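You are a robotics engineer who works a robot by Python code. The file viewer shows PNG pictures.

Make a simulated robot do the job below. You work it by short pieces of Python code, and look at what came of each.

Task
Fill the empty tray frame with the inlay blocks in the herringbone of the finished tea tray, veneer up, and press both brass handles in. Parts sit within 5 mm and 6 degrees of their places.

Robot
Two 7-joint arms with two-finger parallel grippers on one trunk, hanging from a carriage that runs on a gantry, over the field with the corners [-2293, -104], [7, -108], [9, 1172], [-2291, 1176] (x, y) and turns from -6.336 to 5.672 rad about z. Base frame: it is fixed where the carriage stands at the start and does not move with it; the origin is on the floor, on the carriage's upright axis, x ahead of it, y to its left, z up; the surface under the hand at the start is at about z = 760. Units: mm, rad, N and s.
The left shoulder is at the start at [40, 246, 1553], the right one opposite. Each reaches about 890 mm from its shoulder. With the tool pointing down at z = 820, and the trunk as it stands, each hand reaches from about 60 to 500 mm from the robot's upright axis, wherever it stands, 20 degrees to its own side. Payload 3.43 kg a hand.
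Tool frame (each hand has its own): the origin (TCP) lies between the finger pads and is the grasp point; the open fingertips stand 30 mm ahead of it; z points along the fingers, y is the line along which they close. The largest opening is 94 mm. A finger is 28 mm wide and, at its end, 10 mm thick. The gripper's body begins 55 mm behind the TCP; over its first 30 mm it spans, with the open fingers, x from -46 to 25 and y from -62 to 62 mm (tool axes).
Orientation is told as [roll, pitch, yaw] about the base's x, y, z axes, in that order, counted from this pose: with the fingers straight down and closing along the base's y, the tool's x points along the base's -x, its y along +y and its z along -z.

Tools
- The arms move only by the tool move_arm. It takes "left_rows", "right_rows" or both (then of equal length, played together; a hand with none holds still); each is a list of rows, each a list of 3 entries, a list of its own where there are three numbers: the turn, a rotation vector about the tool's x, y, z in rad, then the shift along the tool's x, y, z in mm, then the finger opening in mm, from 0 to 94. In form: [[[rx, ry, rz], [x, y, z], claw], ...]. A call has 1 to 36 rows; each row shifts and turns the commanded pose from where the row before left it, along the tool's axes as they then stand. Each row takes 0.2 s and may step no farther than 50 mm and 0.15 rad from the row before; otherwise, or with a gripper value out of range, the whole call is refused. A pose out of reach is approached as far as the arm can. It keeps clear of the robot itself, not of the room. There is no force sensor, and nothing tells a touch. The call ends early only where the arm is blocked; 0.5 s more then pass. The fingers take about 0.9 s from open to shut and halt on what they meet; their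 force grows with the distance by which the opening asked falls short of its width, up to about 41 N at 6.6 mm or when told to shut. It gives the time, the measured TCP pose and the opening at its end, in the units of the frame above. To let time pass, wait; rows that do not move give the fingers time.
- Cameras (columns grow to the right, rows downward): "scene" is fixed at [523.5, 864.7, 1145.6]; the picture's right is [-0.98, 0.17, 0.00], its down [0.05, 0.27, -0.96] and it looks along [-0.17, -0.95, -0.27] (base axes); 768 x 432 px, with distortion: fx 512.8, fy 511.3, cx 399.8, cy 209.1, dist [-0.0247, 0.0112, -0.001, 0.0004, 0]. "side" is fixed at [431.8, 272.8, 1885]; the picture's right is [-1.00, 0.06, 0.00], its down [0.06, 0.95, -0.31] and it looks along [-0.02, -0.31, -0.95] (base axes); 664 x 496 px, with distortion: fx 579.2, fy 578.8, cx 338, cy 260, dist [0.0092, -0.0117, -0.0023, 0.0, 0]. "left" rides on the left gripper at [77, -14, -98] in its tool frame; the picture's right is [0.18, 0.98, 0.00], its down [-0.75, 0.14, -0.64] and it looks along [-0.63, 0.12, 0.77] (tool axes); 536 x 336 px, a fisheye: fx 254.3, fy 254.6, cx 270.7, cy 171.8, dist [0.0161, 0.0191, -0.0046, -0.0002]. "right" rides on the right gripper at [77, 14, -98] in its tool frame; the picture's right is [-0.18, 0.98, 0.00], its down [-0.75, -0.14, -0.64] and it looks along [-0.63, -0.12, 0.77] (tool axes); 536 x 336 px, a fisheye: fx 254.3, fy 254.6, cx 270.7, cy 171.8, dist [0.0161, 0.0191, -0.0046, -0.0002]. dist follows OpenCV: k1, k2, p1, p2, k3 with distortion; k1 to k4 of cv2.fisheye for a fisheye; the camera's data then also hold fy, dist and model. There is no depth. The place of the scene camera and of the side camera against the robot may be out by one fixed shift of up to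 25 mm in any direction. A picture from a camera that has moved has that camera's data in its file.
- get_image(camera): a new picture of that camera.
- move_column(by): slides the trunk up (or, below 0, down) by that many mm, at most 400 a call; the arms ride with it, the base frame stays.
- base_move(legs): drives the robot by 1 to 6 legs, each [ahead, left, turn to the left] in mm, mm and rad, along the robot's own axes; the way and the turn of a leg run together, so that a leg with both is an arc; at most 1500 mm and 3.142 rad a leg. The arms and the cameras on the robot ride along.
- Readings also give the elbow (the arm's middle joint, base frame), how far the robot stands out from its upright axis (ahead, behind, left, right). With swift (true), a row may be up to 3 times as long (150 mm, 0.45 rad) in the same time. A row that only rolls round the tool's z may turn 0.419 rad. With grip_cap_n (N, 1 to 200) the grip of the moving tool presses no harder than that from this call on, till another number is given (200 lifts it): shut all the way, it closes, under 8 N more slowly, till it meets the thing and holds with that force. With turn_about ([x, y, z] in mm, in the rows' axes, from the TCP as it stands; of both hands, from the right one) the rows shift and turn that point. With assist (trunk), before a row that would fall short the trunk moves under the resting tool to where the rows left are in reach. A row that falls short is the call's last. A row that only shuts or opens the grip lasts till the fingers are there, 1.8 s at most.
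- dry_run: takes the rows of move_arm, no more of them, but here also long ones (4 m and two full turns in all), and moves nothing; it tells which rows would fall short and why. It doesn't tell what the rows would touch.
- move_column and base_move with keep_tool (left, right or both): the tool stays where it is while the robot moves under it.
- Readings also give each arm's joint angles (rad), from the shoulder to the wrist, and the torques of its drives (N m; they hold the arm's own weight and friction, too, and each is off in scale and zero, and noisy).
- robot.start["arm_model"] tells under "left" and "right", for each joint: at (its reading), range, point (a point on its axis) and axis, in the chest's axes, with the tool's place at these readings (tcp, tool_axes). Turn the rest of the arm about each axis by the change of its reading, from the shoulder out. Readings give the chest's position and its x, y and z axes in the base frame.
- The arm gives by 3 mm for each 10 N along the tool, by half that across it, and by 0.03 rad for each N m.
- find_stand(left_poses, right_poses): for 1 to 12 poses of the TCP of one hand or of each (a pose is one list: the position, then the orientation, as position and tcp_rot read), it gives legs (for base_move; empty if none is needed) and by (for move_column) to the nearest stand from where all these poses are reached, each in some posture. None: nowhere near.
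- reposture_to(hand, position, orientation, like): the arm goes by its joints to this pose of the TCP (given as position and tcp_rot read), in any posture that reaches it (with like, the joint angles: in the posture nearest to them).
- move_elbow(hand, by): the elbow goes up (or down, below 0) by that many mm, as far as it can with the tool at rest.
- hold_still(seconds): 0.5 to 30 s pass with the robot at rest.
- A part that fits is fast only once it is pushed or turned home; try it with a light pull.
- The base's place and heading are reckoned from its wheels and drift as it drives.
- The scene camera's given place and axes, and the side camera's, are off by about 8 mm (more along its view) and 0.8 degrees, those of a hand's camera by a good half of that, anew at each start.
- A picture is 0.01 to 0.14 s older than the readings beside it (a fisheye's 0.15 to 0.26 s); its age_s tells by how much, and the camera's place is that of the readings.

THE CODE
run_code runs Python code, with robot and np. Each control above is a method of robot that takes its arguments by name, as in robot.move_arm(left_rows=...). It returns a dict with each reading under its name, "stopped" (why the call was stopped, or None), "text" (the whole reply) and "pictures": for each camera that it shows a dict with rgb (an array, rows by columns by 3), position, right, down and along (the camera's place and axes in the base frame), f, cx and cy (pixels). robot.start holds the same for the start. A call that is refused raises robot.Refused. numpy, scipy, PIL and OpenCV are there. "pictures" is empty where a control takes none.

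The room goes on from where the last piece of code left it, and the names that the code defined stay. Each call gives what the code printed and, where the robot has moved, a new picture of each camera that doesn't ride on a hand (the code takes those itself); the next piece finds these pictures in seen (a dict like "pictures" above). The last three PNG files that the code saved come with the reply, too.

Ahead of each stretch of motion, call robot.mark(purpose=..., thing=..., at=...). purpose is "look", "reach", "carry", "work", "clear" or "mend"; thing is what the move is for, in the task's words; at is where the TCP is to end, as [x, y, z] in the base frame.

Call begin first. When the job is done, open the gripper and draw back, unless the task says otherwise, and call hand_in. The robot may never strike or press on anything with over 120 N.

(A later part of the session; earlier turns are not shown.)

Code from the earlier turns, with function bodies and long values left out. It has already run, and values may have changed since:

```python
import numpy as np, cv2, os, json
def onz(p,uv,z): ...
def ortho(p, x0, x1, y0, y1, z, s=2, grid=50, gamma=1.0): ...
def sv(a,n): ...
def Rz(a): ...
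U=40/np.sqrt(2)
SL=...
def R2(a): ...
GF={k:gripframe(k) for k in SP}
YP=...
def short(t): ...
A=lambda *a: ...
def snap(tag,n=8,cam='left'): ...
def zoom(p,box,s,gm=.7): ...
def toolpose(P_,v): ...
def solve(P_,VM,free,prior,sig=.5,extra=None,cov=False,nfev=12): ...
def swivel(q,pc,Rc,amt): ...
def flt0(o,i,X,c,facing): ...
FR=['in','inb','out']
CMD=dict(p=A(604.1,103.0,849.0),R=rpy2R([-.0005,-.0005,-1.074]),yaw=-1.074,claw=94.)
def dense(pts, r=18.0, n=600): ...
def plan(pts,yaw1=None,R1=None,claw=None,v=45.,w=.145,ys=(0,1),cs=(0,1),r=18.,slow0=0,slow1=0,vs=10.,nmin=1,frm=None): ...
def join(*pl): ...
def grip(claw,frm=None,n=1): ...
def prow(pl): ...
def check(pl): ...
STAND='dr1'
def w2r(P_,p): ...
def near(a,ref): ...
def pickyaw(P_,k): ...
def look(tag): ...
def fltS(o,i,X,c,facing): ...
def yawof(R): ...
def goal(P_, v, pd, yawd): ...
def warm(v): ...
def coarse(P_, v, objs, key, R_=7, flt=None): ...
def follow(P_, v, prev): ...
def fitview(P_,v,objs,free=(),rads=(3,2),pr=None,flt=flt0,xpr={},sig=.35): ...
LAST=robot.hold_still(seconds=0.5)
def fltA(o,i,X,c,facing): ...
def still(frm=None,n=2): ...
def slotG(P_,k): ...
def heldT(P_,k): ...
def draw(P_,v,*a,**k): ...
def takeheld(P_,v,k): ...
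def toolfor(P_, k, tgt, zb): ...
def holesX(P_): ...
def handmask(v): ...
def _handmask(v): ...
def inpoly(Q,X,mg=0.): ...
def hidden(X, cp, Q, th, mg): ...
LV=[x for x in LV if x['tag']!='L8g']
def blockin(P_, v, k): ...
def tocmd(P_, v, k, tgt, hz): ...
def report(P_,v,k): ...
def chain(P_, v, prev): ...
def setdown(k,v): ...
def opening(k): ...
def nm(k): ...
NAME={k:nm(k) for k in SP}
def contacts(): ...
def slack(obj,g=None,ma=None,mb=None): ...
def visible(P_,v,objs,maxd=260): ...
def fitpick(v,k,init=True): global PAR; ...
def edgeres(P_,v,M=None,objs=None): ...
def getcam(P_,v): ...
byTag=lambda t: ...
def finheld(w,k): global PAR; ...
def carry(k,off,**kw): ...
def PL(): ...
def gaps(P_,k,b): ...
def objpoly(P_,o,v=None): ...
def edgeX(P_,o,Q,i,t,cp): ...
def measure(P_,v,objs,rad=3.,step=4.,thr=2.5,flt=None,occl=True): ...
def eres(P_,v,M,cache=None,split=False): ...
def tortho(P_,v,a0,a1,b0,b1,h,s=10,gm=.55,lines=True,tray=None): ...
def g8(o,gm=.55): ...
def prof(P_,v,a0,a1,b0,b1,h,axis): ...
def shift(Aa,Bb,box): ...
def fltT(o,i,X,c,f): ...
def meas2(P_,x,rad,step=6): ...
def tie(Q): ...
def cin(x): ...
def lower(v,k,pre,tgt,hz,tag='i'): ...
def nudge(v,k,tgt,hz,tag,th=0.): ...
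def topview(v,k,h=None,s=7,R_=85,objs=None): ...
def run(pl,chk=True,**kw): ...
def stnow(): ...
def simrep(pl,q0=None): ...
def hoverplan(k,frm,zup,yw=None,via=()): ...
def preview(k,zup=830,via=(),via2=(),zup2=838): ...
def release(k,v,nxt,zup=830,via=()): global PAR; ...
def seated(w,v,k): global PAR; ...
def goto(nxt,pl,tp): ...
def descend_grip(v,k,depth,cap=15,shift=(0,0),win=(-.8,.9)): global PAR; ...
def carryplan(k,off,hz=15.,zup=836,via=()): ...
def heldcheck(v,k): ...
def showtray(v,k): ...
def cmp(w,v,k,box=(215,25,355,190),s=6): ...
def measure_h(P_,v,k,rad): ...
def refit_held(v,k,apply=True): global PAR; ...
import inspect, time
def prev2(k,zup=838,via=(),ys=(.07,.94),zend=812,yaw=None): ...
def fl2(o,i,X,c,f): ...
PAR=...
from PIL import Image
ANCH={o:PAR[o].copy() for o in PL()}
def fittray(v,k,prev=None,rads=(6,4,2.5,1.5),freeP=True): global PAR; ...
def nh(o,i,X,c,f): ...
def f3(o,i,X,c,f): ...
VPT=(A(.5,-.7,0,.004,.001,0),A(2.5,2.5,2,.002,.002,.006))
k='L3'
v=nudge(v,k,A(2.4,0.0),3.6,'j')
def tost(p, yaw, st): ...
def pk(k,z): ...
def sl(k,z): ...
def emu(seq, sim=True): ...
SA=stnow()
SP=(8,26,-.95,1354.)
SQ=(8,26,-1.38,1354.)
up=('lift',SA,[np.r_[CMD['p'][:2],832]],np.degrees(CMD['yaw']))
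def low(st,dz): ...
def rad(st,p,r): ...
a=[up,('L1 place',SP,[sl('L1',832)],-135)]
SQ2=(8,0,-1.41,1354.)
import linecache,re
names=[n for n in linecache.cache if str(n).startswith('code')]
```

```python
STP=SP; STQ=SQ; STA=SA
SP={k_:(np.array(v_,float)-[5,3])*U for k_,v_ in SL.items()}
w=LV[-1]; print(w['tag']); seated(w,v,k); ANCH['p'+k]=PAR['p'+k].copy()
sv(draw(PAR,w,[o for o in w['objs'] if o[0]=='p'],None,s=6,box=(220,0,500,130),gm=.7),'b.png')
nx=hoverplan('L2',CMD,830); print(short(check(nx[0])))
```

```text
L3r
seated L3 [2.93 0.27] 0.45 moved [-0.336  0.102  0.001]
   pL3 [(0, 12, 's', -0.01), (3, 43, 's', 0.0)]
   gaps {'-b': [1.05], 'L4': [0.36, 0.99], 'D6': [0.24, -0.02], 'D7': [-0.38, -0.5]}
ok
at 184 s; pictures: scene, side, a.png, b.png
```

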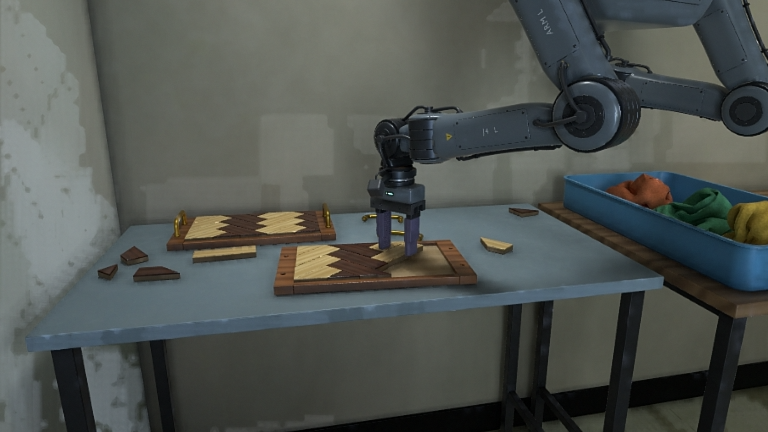

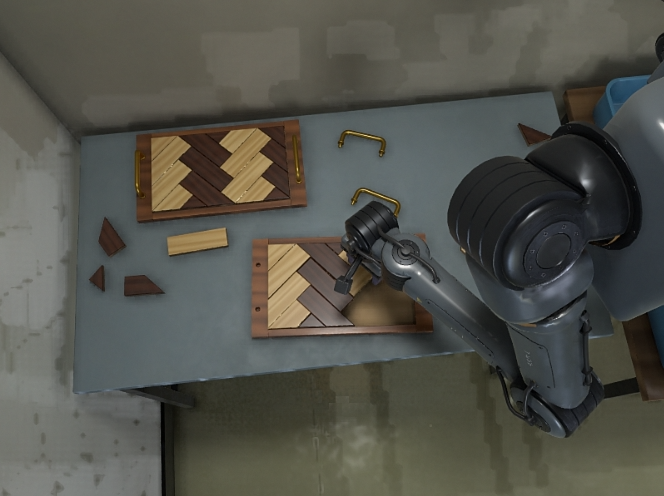

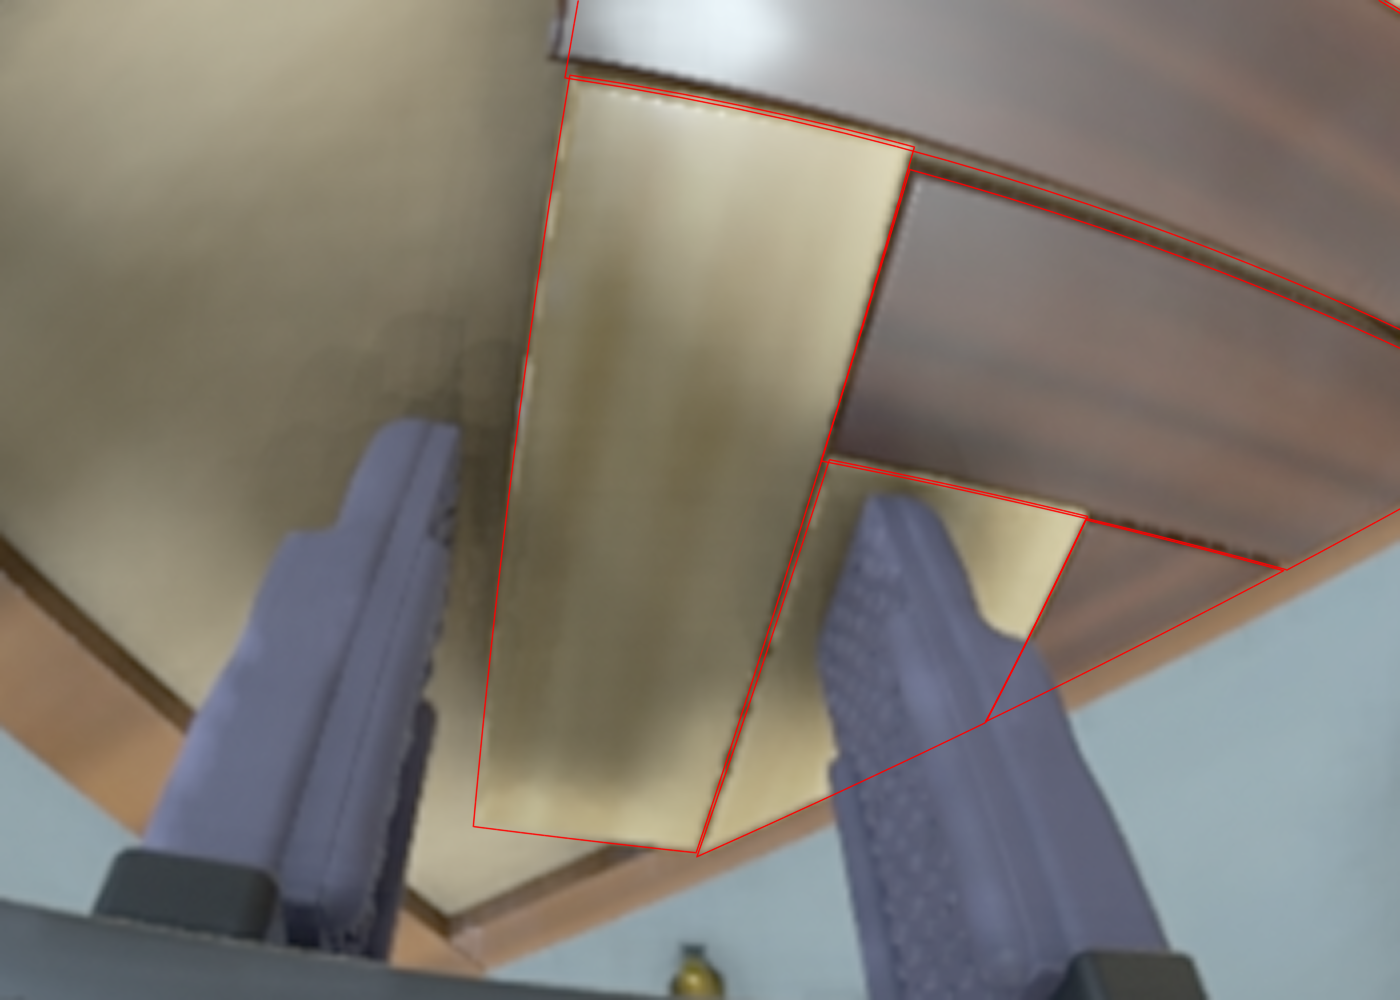

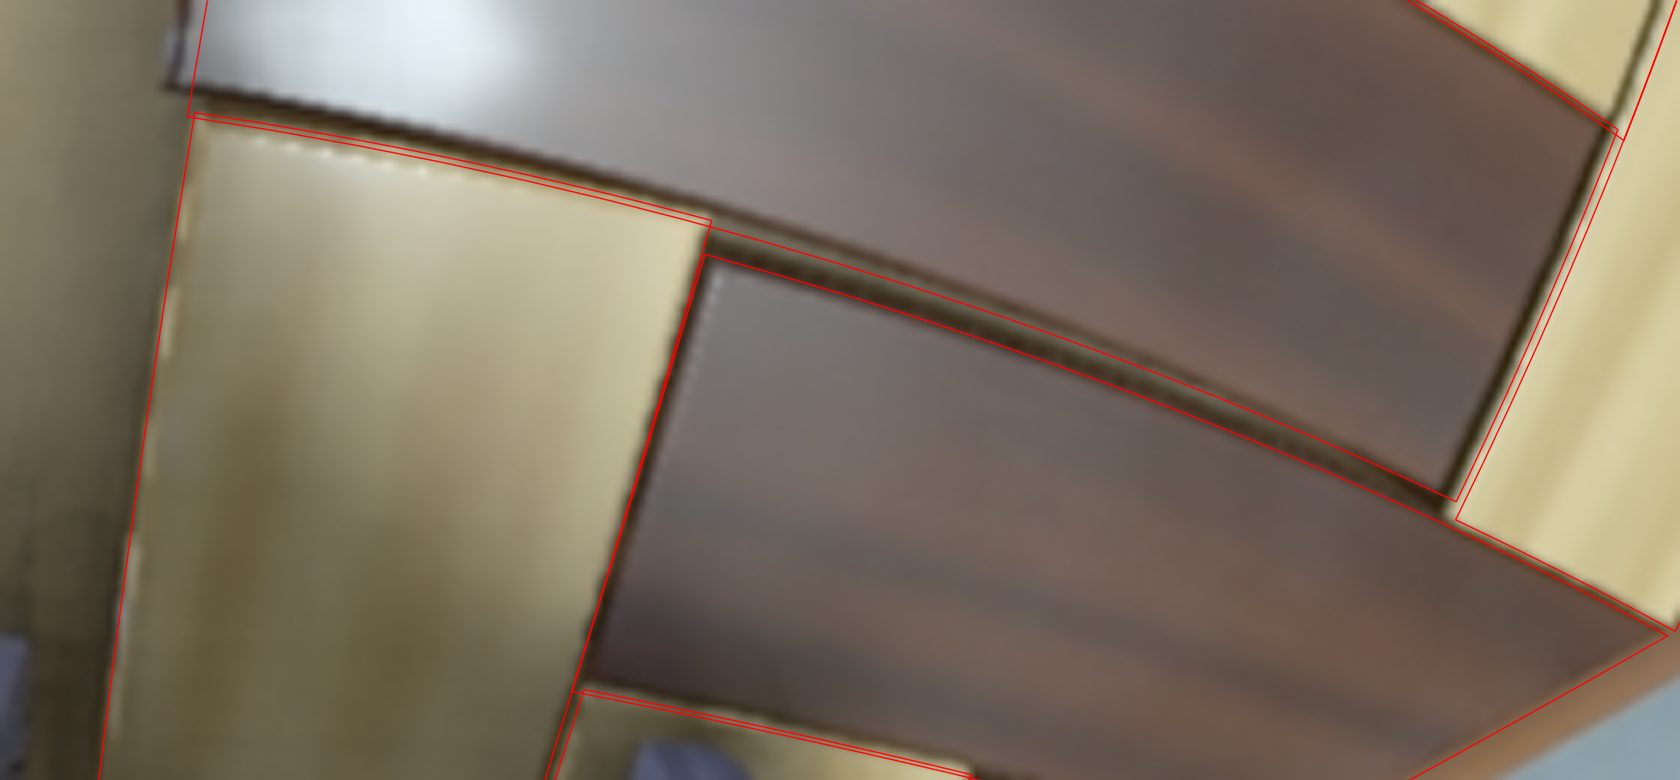

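```python
for o,x in dict(D7=(1.3,1.2,-.005),D6=(1.5,-.6,.002),D5=(1.5,-.65,0)).items():
    ANCH['p'+o]=np.r_[slotG(PAR,o)+x[:2],x[2]]; PAR['p'+o]=ANCH['p'+o].copy()
k='L2'; v=goto(k,*nx); print(PAR['b'+k],np.degrees(pickyaw(PAR,k)),np.degrees(PAR['b'+k][2]+GF[k][1]),GF[k])
```

```text
rows 16 t 187.2 cmd [ 694.7 -137.1  810.8] -173.6 err [-0.7 -0.3 -0.2] [ 0.001  0.    -0.006] w 52.2 q [0.232, 0.223, 0.721, 1.222, -0.209, -1.541, -2.395] chest z 1355.4
L2 seen {'bL2': (124, 0.15)} tool-cmd [-0.01  0.09  0.16] rpy [-0.0021 -0.0004] sd z 0.12
[ 695.21625995 -137.51186774   -0.67188942] -173.49642822423067 6.503571775769315 (array([-56.56854249,  28.28427125]), np.float64(0.7853981633974483), np.float64(40.0))
at 187 s; pictures: scene, side, b.png
```

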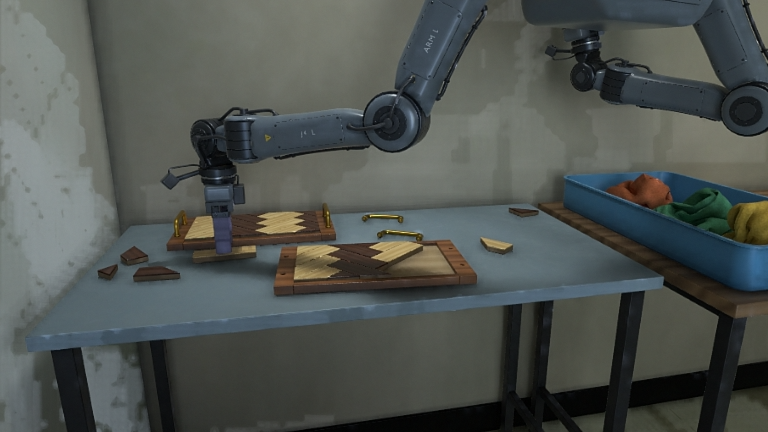

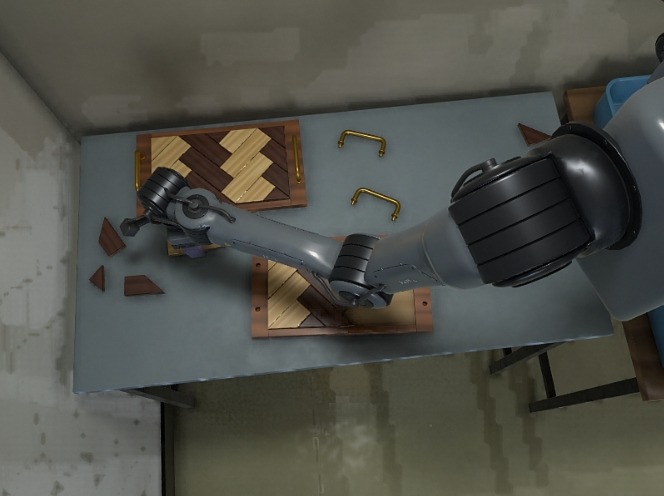

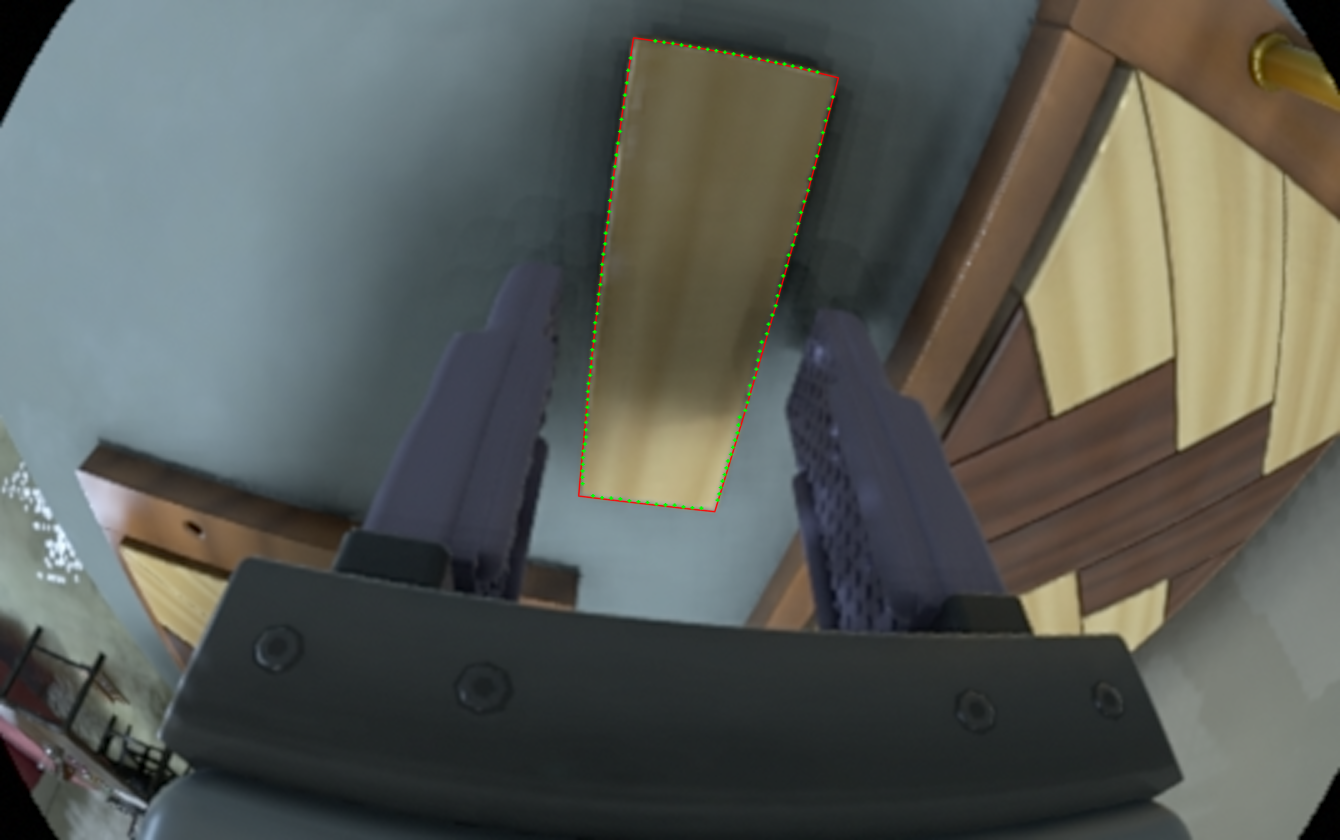

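```python
w=descend_grip(v,k,3.5,win=(-.9,1.2))
```

```text
move [  0.01  -0.11 -10.66] 0.54
rows 6 t 188.5 cmd [ 694.7 -137.3  800.1] -173.1 err [-0.6 -1.9 -1.1] [ 0.001 -0.002 -0.005] w 52.2 q [0.236, 0.232, 0.71, 1.18, -0.204, -1.506, -2.384] chest z 1355.4
depth 4.06
rows 1 t 190.4 cmd [ 694.7 -137.3  800.1] -173.1 err [-0.6 -2.  -1.1] [ 0.001 -0.003 -0.005] w 38.4 q [0.236, 0.232, 0.71, 1.18, -0.202, -1.506, -2.384] chest z 1355.4
block moved [ 0.123 -0.307 -0.005]
held L2 [-0.19 -0.37 25.85] depth 4.15
held [-0.185 -0.38  25.81   0.     0.001  0.   ] depth 4.19
   hL2 [(0, 14, 's', 0.03), (1, 28, 's', -0.01), (2, 22, 'F', 0.02), (3, 17, 's', 0.01)]
at 190 s; pictures: scene, side, a.png
```

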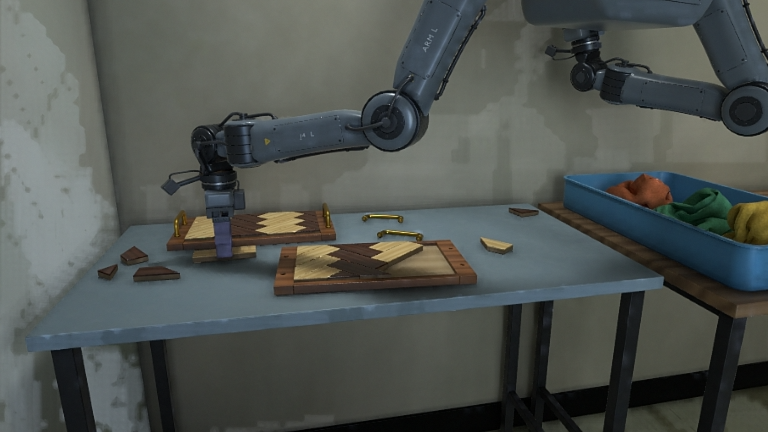

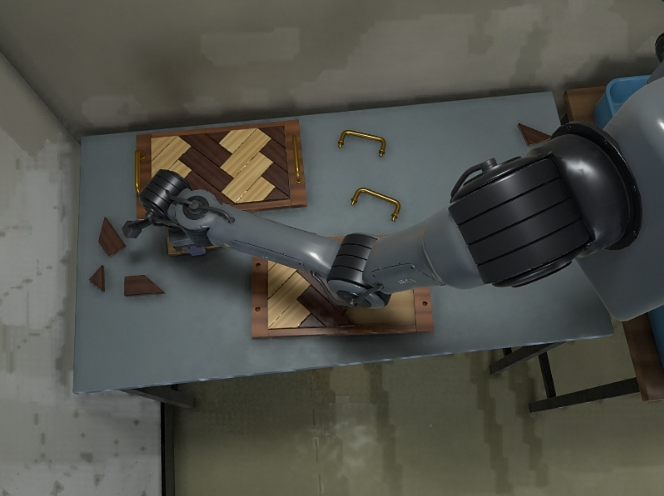

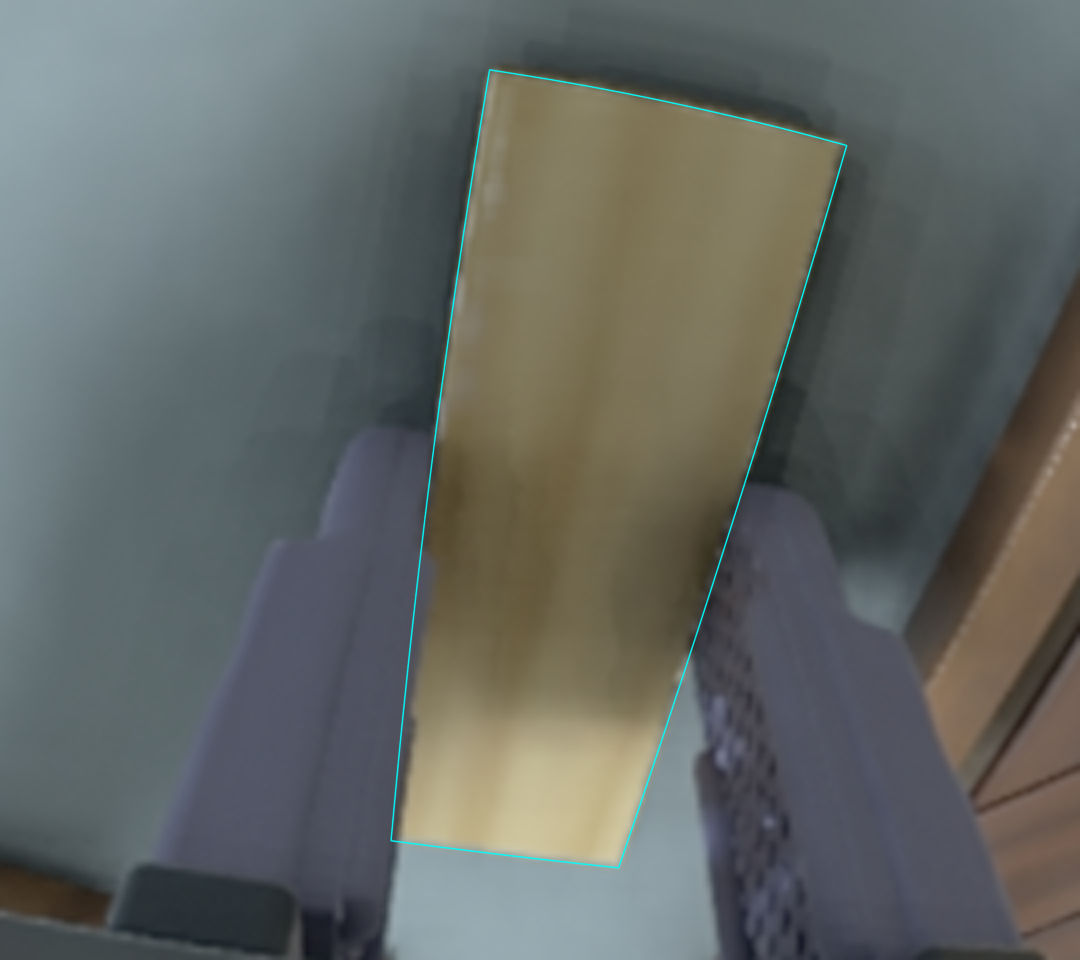

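```python
def head(r=None):
    r=r or LAST; ax=r['chest axes'][0]; return np.arctan2(ax[1],ax[0])
def bxy(r=None): return np.array((r or LAST)['robot x, y, heading'][:2],float)
def pre_turn(p,yaw,h1,xy1=None):
    # pose at the present stand that a base move to heading h1 (and place xy1) takes to (p,yaw)
    d=head()-h1; xy1=bxy() if xy1 is None else np.array(xy1,float)
    return np.r_[R2(d)@(np.asarray(p[:2])-xy1)+bxy(),p[2]],yaw+d
def turn(h1,xy1=None):
    global LAST
    h0=head(); x0=bxy(); dth=h1-h0; d=np.zeros(2) if xy1 is None else R2(-h0-dth/2)@(np.array(xy1,float)-x0)
    LAST=robot.base_move(legs=[[float(d[0]),float(d[1]),float(dth)]]); dh=head()-h0
    CMD['p']=np.r_[R2(dh)@(CMD['p'][:2]-x0)+bxy(),CMD['p'][2]]; CMD['R']=Rz(dh)@CMD['R']; CMD['yaw']+=dh
    print('base',LAST['robot x, y, heading'],round(head(),4),'t',LAST['t'],'stopped',LAST['stopped'],'cmd',CMD['p'].round(1),round(np.degrees(CMD['yaw']),1),'err',(np.array(LAST['left_position'])-CMD['p']).round(1),'chest',LAST['chest position'])
    if LAST['stopped']: print(LAST['text']); raise RuntimeError('base stopped')
def placepose(k,off,hz):
    pd,yd=toolfor(PAR,k,np.r_[slotG(PAR,k)+off,0],PAR['zt'][0]+PAR['F'][0]+hz); yd=near(yd,np.radians(YP[k][1])); return w2r(PAR,pd),yd-PAR[STAND][2]
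tp,yw=placepose(k,A(-2.5,-.3),21); p1,y1=pre_turn(tp,yw,-.95); print(tp,np.degrees(yw),p1,np.degrees(y1))
pl=plan([np.r_[CMD['p'][:2],832],np.r_[p1[:2],832],p1],y1,ys=(.07,.95),slow0=4,vs=7,r=[16,5]); t=check(pl); print(t,simrep(pl))
if 'every row' in t:
    robot.mark(purpose='carry',thing=NAME[k],at=[float(x) for x in tp-[0,0,16]])
    run(pl,chk=False); turn(-.95); time.sleep(.4)
    v=look(k+'h'); fittray(v,k); heldcheck(v,k); showtray(v,k)
```

```text
[354.83324707  -1.91358117 830.41140391] -136.22531514508177 [339.15947387 -81.23765563 830.41140391] -149.45563664417048
every row is in reach J1 -0.63 J2 -0.17 J3 0.08..0.74 J4 1.19..2.17 J5 -0.21..0.02 J6 -1.68 J7 -2.39..-1.55 err 0 elbow r 207 end [-0.63 -0.06  0.08  2.17  0.02 -1.54 -1.55]
rows 11 t 193.6 cmd [339.2 -81.2 830.4] -149.5 err [-0.2  0.3 -1.3] [-0.003 -0.002 -0.004] w 23.3 q [-0.632, -0.079, 0.11, 2.171, -0.056, -1.532, -1.508] chest z 1355.4
base [4.2, 23.8, -0.95] -0.9455 t 195.1 stopped None cmd [354.2  -2.6 830.4] -136.0 err [ 0.6  3.1 -1.4] chest [7.0, 24.9, 1355.4]
L2h sd [0.2237, 0.1026, 0.1511, 0.0012, 0.0009, 0.0009]
   in [(0, 23, 's', 0.07), (3, 27, 'F', -0.03)]
   inb [(3, 26, 's', -0.07)]
   out [(0, 34, 's', -0.05), (2, 42, 's', 0.01), (3, 36, 's', 0.02)]
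   pL8 [(0, 11, 's', -0.01)]
   pD7 [(0, 1, 's', 0.08)]
   pD6 [(3, 12, 's', 0.08)]
   pD5 [(2, 4, 's', 0.17)]
   pL4 [(0, 2, 's', 1.8)]
   placed {'pL8': [1.76, -0.62, -0.13], 'pD8': [2.8, 0.2, 0.69], 'pD7': [1.18, 1.08, -0.25], 'pD6': [1.5, -0.9, 0.04], 'pD5': [1.5, -0.63, 0.01], 'pL4': [2.01, -0.95, 0.01]}
L2 off slot [-1.65  2.43] deg 0.34 h 19.51 tilt [-0.0046  0.0019] | tool-cmd [ 1.52  3.42 -1.49]
   gaps {'+b': [-1.6], 'L3': [5.32, 5.17], 'D7': [4.14, 3.74], 'D8': [1.6, 1.84]}
   hL2 [(1, 12, 's', 0.55), (2, 13, 'F', 0.37), (3, 3, 's', 0.01)]
at 195 s; pictures: scene, side, a.png
```

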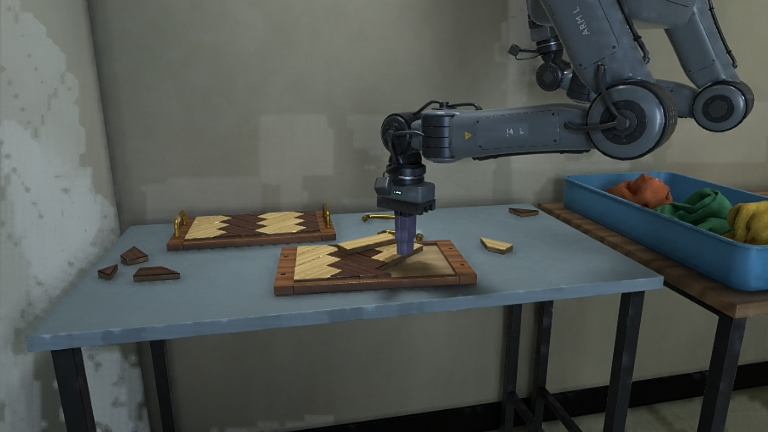

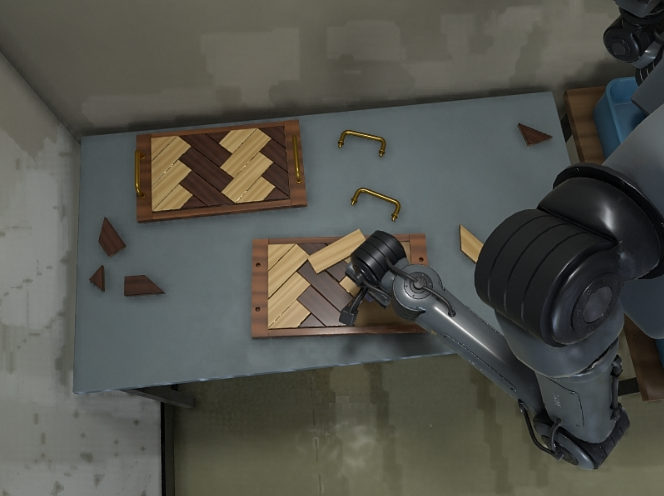

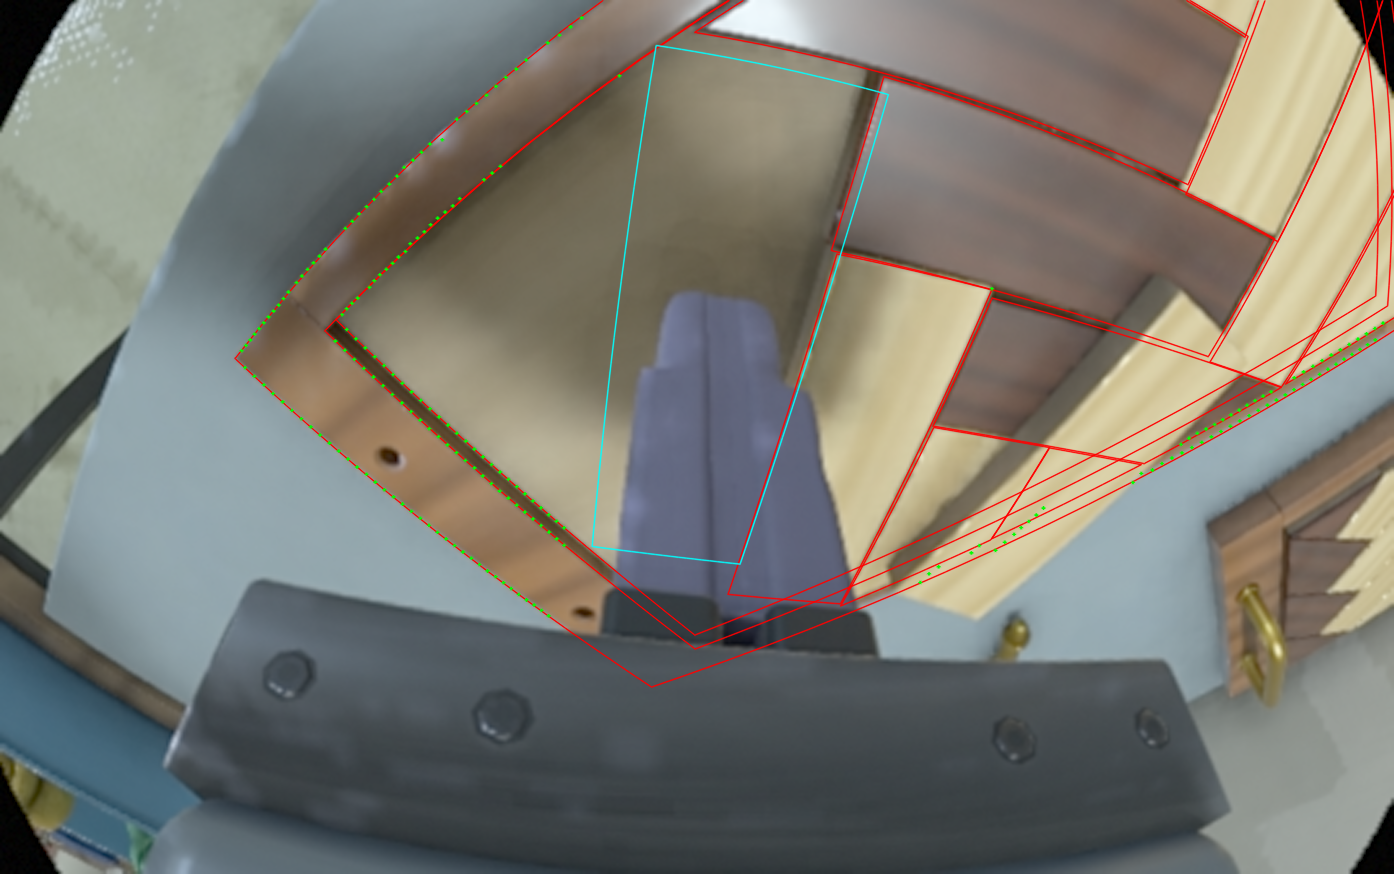

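```python
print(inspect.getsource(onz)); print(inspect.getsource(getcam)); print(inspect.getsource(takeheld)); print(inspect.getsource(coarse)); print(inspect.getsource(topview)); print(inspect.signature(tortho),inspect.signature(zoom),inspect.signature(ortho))
sd=snap('SDm',cam='side'); sc_=snap('SCm',cam='scene')
Image.fromarray(sd['rgb'][205:345,245:440]).resize((195*7,140*7),Image.BICUBIC).save('a.png')
Image.fromarray(sc_['rgb'][205:300,270:490]).resize((220*7,95*7),Image.BICUBIC).save('b.png')
print(LAST['left_gripper_width'])
```

```text
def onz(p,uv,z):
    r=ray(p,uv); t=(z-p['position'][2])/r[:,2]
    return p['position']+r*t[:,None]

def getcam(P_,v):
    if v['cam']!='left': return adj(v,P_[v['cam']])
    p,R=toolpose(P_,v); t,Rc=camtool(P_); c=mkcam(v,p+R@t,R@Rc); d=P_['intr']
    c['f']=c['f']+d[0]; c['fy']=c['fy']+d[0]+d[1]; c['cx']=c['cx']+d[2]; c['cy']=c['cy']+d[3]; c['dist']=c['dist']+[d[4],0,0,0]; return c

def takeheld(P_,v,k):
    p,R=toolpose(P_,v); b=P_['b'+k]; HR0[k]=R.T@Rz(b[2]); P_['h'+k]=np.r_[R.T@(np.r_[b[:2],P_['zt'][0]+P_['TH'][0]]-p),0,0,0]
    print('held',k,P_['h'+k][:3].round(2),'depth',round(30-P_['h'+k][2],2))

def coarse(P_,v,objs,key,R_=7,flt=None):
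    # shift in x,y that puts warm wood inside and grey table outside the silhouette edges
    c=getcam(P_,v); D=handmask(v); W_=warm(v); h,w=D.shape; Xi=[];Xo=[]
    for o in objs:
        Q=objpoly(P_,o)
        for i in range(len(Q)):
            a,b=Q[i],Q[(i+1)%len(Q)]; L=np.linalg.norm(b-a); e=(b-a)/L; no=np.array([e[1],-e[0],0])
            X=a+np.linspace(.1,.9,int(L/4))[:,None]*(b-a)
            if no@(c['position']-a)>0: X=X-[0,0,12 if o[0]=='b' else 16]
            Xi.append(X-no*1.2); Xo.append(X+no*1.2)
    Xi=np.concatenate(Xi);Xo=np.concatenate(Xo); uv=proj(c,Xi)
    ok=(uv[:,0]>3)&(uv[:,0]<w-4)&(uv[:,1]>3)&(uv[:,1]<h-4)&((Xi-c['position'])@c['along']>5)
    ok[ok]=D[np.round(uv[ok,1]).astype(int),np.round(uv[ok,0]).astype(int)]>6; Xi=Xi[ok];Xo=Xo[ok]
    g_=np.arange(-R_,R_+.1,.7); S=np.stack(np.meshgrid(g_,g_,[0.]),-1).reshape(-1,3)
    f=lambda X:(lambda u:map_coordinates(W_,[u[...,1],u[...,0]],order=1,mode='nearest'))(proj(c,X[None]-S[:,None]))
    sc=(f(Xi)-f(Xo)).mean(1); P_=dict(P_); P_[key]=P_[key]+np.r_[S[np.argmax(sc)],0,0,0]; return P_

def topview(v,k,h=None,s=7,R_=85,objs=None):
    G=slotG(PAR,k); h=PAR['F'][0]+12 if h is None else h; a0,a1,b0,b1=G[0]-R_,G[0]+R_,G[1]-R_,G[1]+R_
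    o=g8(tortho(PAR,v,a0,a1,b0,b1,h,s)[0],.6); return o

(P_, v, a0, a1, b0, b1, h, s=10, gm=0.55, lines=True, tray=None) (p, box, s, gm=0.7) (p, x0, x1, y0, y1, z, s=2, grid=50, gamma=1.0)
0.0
at 195 s; pictures: a.png, b.png
```

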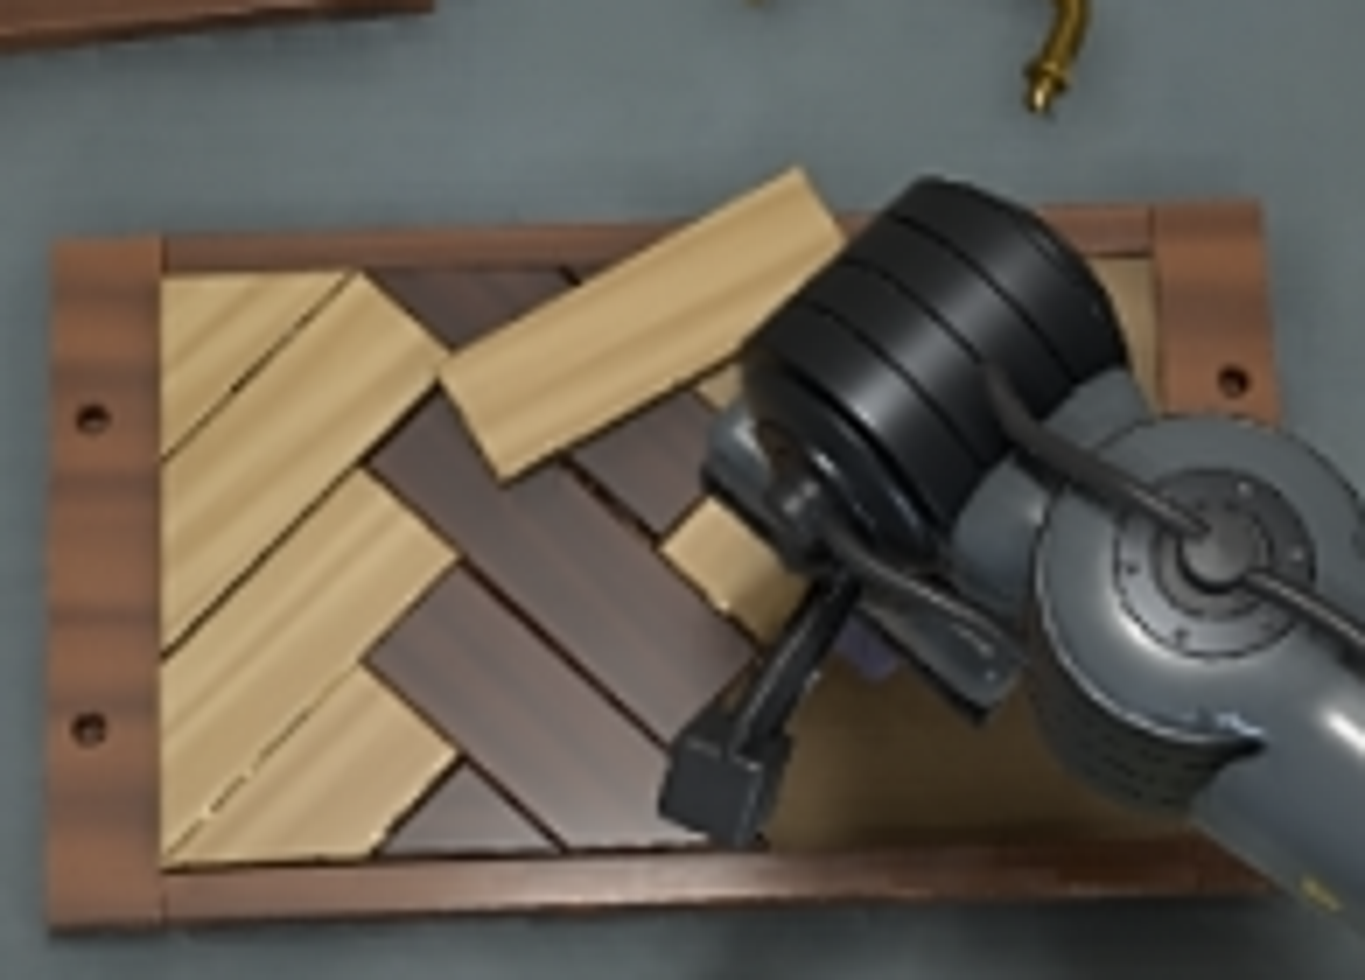

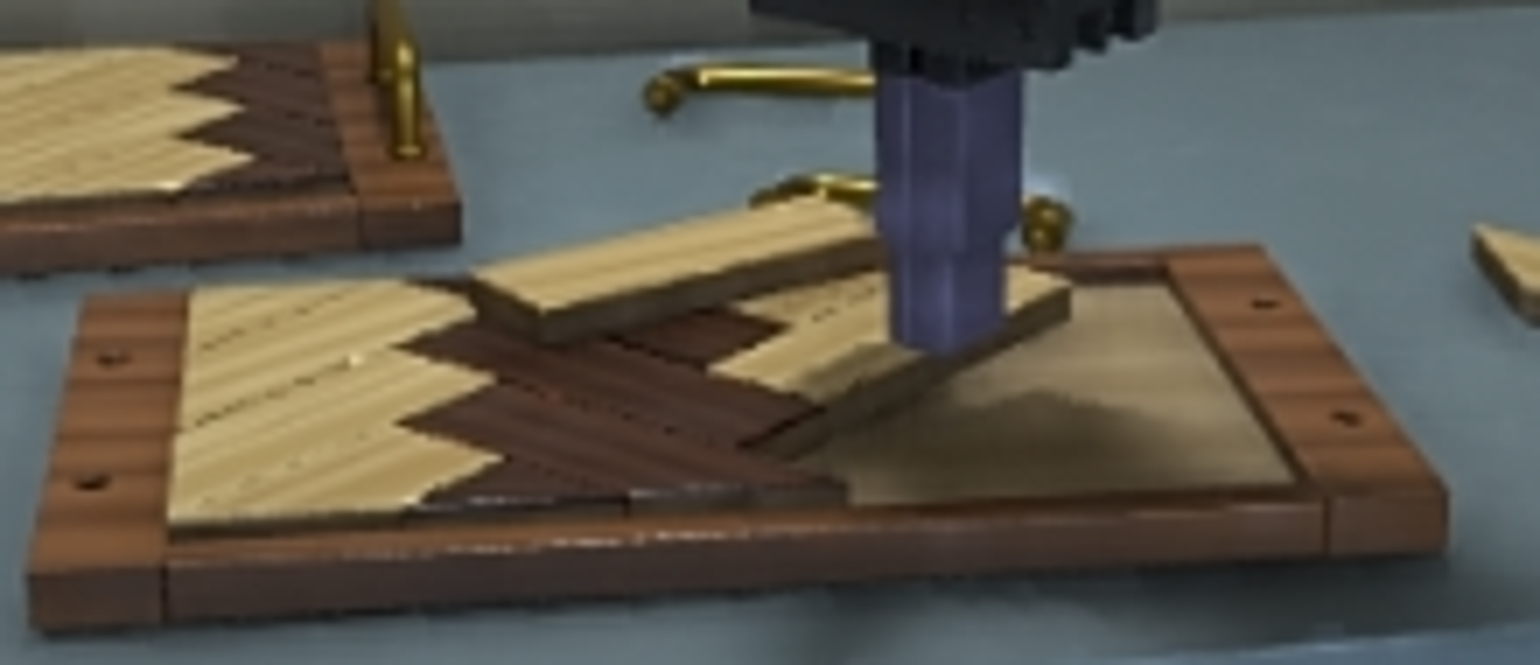

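```python
ZOFF={'bL2':PAR['F'][0]+12.}
_op3=objpoly
def objpoly(P_,o,v=None):
    Q=_op3(P_,o,v)
    return Q+A(0,0,ZOFF[o]) if o in ZOFF else Q
exec(inspect.getsource(takeheld).replace("P_['zt'][0]+P_['TH'][0]]","P_['zt'][0]+P_['TH'][0]+ZOFF.get('b'+k,0)]"))
exec(inspect.getsource(descend_grip).replace("zt_=PAR['zt'][0]+12+30","zt_=PAR['zt'][0]+12+30+ZOFF.get('b'+k,0)"))
zt=PAR['zt'][0]+PAR['F'][0]+24
c=getcam(PAR,sd); uv=A(440,374,798,166,498,482).reshape(3,2)/7+[245,205]-.43
X=onz(c,uv,zt); print(X.round(1),np.linalg.norm(X[1]-X[0]),np.linalg.norm(X[2]-X[0]))
ctr=(X[1]+X[2])[:2]/2; d=X[0]-X[1]; ang=np.arctan2(d[1],d[0]); print(ctr,np.degrees(ang))
PAR['bL2']=np.r_[ctr,ang-np.pi/4]
v['occ']=[]; 
Q=dict(PAR)
for r_ in (4,2.5,1.5):
    M=measure(Q,v,['bL2'],r_,occl=False); Q=solve(Q,[(v,M)],['bL2'],{'bL2':(PAR['bL2'].copy(),A(1.5,1.5,.02))},sig=.5)
print(Q['bL2'],np.degrees(Q['bL2'][2])+45); edgeres(Q,v,M); PAR=Q
sv(draw(PAR,v,['bL2'],M,s=6,box=(320,80,536,250),gm=.7),'a.png')
```

```text
[[ 473.7  -80.   795.6]
 [ 369.8 -135.7  795.6]
 [ 459.2  -47.6  795.6]] 117.92804843740164 35.51753392780958
[414.47426488 -91.65118914] 28.15730263046784
[413.69126682 -93.937841    -0.32257565] 26.517776476375865
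   bL2 [(0, 7, 's', 0.69), (1, 35, 's', 0.12), (2, 9, 's', 0.12), (3, 38, 'F', 0.07)]
at 195 s; pictures: a.png
```

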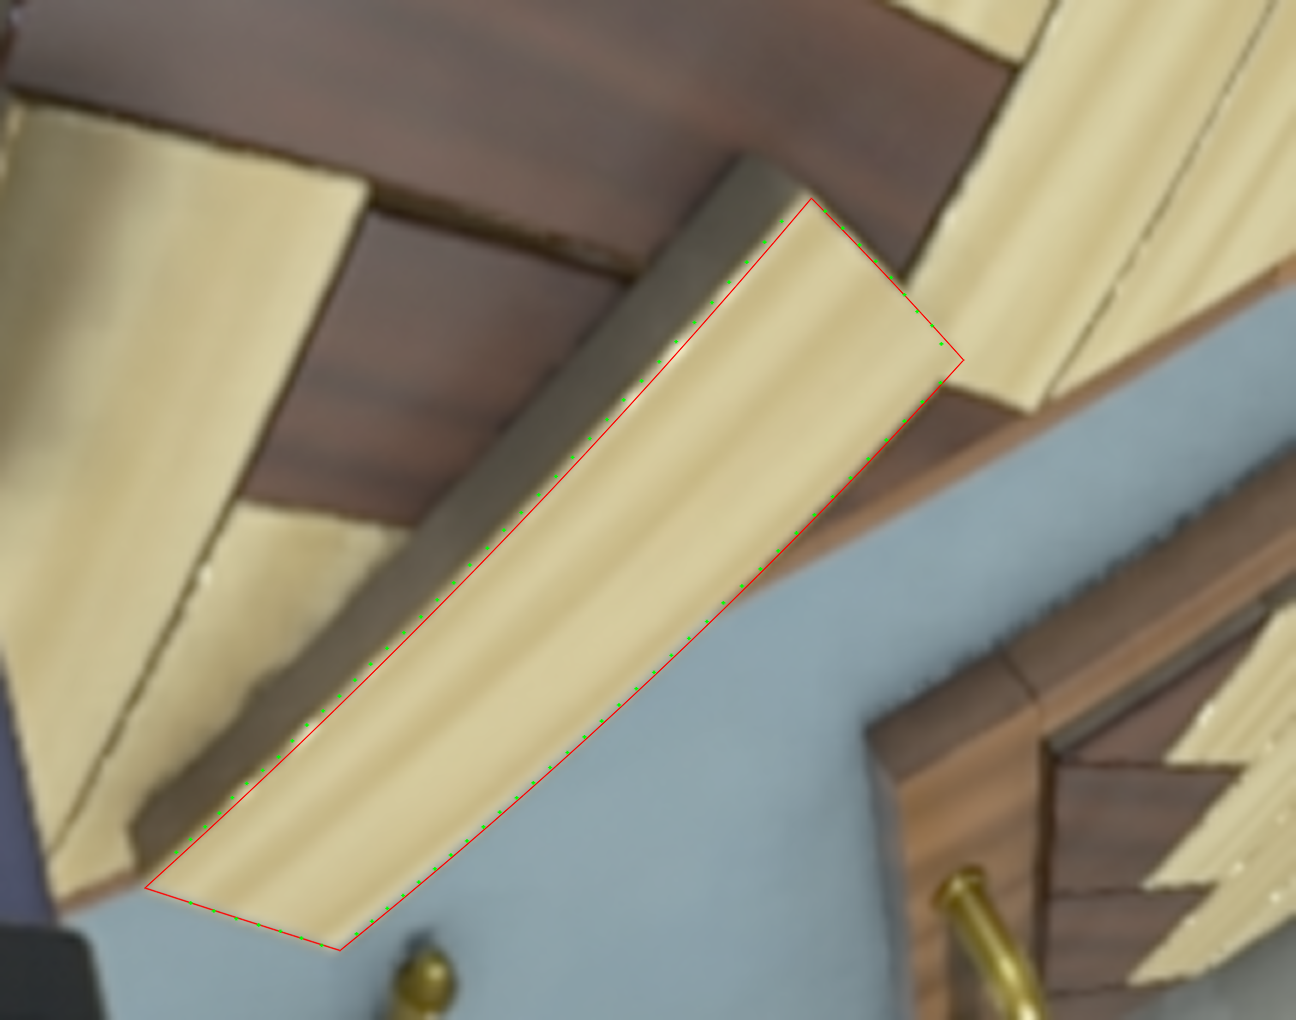

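```python
CMD['p']=CMD['p']+A(.8,3.2,0); YP['L2']=(-153,-135); PAR['pL4']=ANCH['pL4'].copy()
tp=w2r(PAR,np.r_[PAR['bL2'][:2],zt+30+8]); yw=pickyaw(PAR,k)-PAR[STAND][2]
pl=plan([np.r_[CMD['p'][:2]+(tp[:2]-CMD['p'][:2])*.3,837],np.r_[tp[:2],837],tp],yw,claw=52.,cs=(0,1),ys=(0,.9),v=25,slow1=4,vs=8,r=10); pl=join(pl,still(pl['end'],3))
robot.mark(purpose='mend',thing=NAME[k],at=[float(x) for x in tp-[0,0,11]])
run(pl); v=look('L2m')
def fl_(o,i,X,c,f):
    if o[0]=='b': return np.ones(len(X),bool)
    ok=nh(o,i,X,c,f); return ok&~hidden(X,c['position'],objpoly(PAR,'bL2'),12,3.)
ob=FR+['bL2']; v['objs']=ob
PAR=fitview(PAR,v,ob,flt=fl_,rads=(6,4,2.5),pr=VPT)
PAR=fitview(PAR,v,ob,free=['bL2'],flt=fl_,rads=(2.5,1.5),pr=VPT,xpr={'bL2':(PAR['bL2'].copy(),A(1,1,.02))}); edgeres(PAR,v)
print(PAR['bL2'],(w2r(PAR,toolpose(PAR,v)[0])-v['cmd']['p']).round(2)); sv(draw(PAR,v,ob,v['M'],s=2.6,gm=.6),'a.png')
```

```text
rows 10 t 197.2 cmd [413.2 -93.8 833.6] -153.4 err [-1.1 -2.7 -1.7] [-0.001  0.003 -0.003] w 51.7 q [-0.29, -0.047, 0.098, 1.955, -0.173, -1.663, -1.67] chest z 1355.4
   inb [(0, 7, 's', 0.16), (2, 42, 's', -0.04), (3, 25, 's', -0.15)]
   out [(0, 54, 's', -0.01), (2, 56, 's', 0.04), (3, 26, 's', 0.24)]
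   bL2 [(0, 12, 's', 0.03), (1, 37, 's', 0.1), (2, 20, 'F', -0.01), (3, 35, 's', 0.09)]
[412.73056743 -93.14797004  -0.31969108] [-1.12 -1.7  -1.62]
at 197 s; pictures: scene, side, a.png
```

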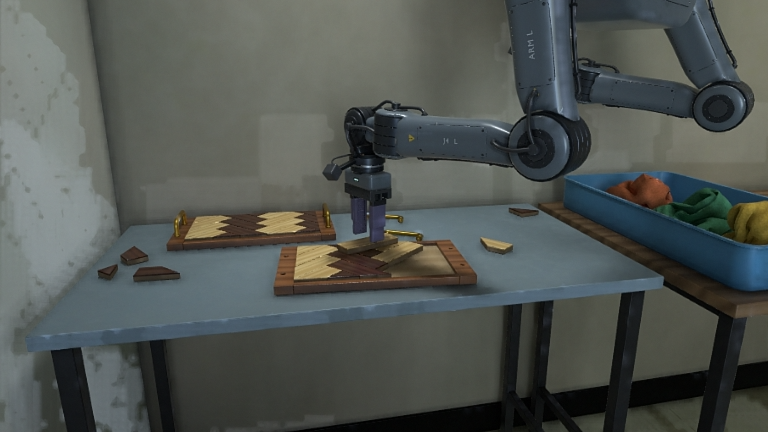

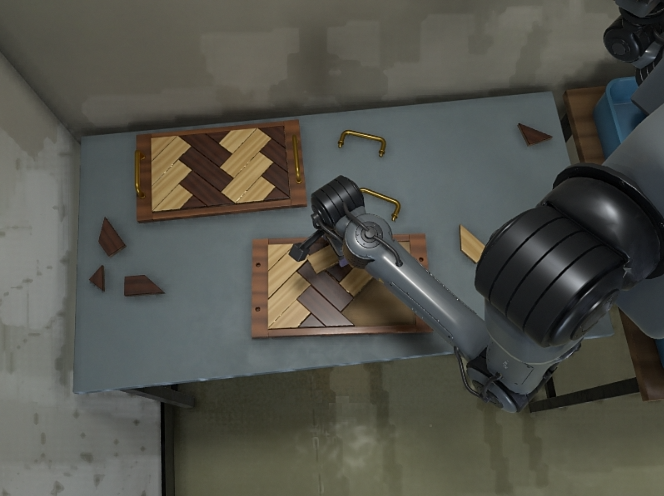

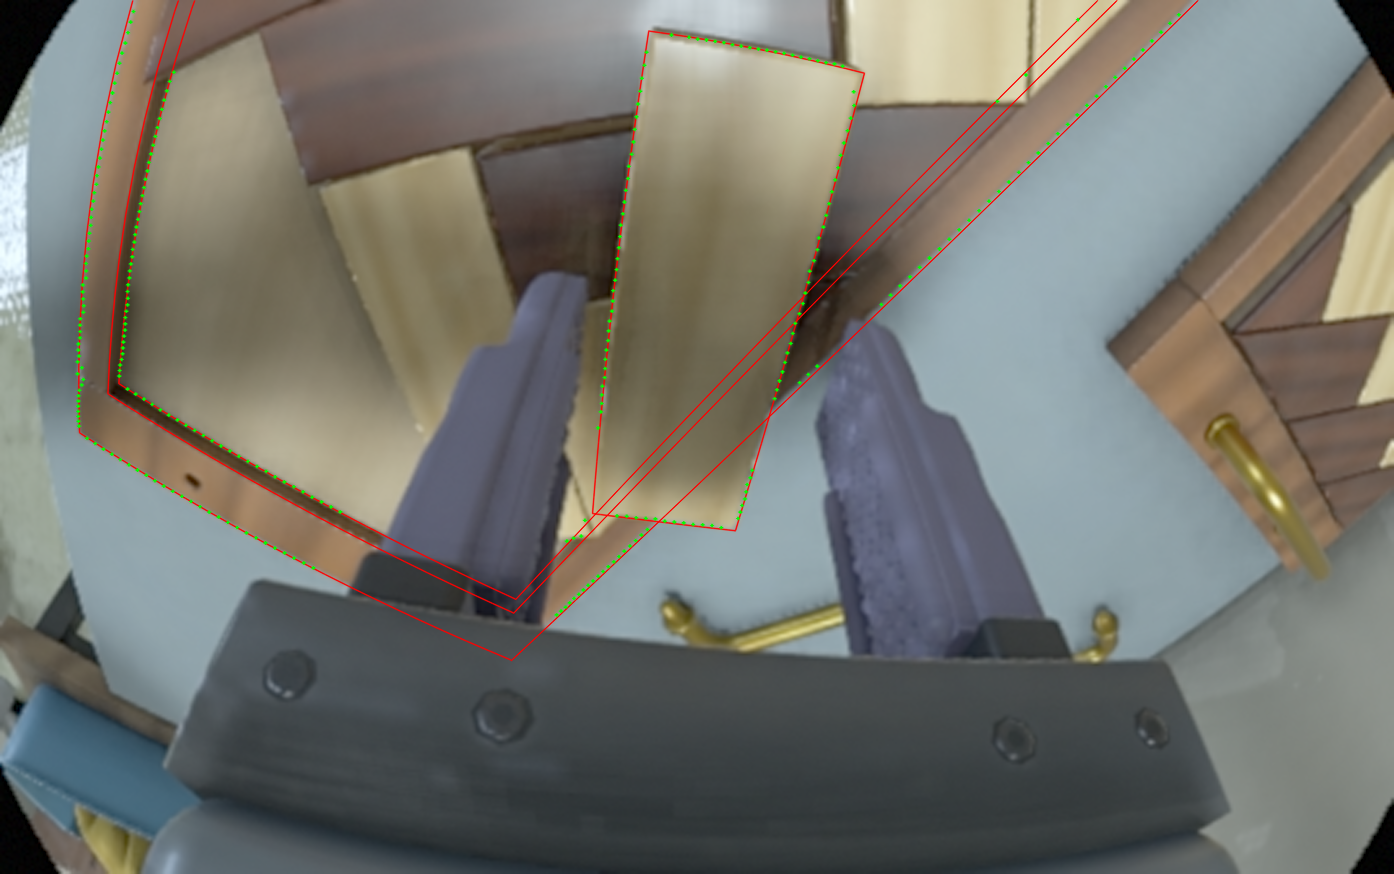

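```python
v['objs']=['bL2']; w=descend_grip(v,k,4.2,cap=20,win=(-1.3,.7))
```

```text
move [  0.16   2.49 -10.58] 0.27
rows 6 t 198.5 cmd [413.3 -91.3 823. ] -153.2 err [-0.1  0.2 -1.1] [-0.001  0.003 -0.008] w 51.7 q [-0.295, -0.044, 0.103, 1.93, -0.175, -1.632, -1.672] chest z 1355.4
depth 4.57
rows 1 t 199.9 cmd [413.3 -91.3 823. ] -153.2 err [-0.1  0.1 -1.1] [-0.001  0.002  0.   ] w 38.3 q [-0.297, -0.044, 0.103, 1.93, -0.171, -1.632, -1.667] chest z 1355.4
block moved [-0.502  0.428  0.001]
held L2 [-0.7  -0.19 25.49] depth 4.51
held [-0.699 -0.344 25.488  0.001  0.     0.004] depth 4.51
   hL2 [(0, 13, 's', 0.02), (1, 20, 's', -0.06), (2, 22, 'F', 0.0), (3, 16, 's', -0.02)]
at 200 s; pictures: scene, side, a.png
```

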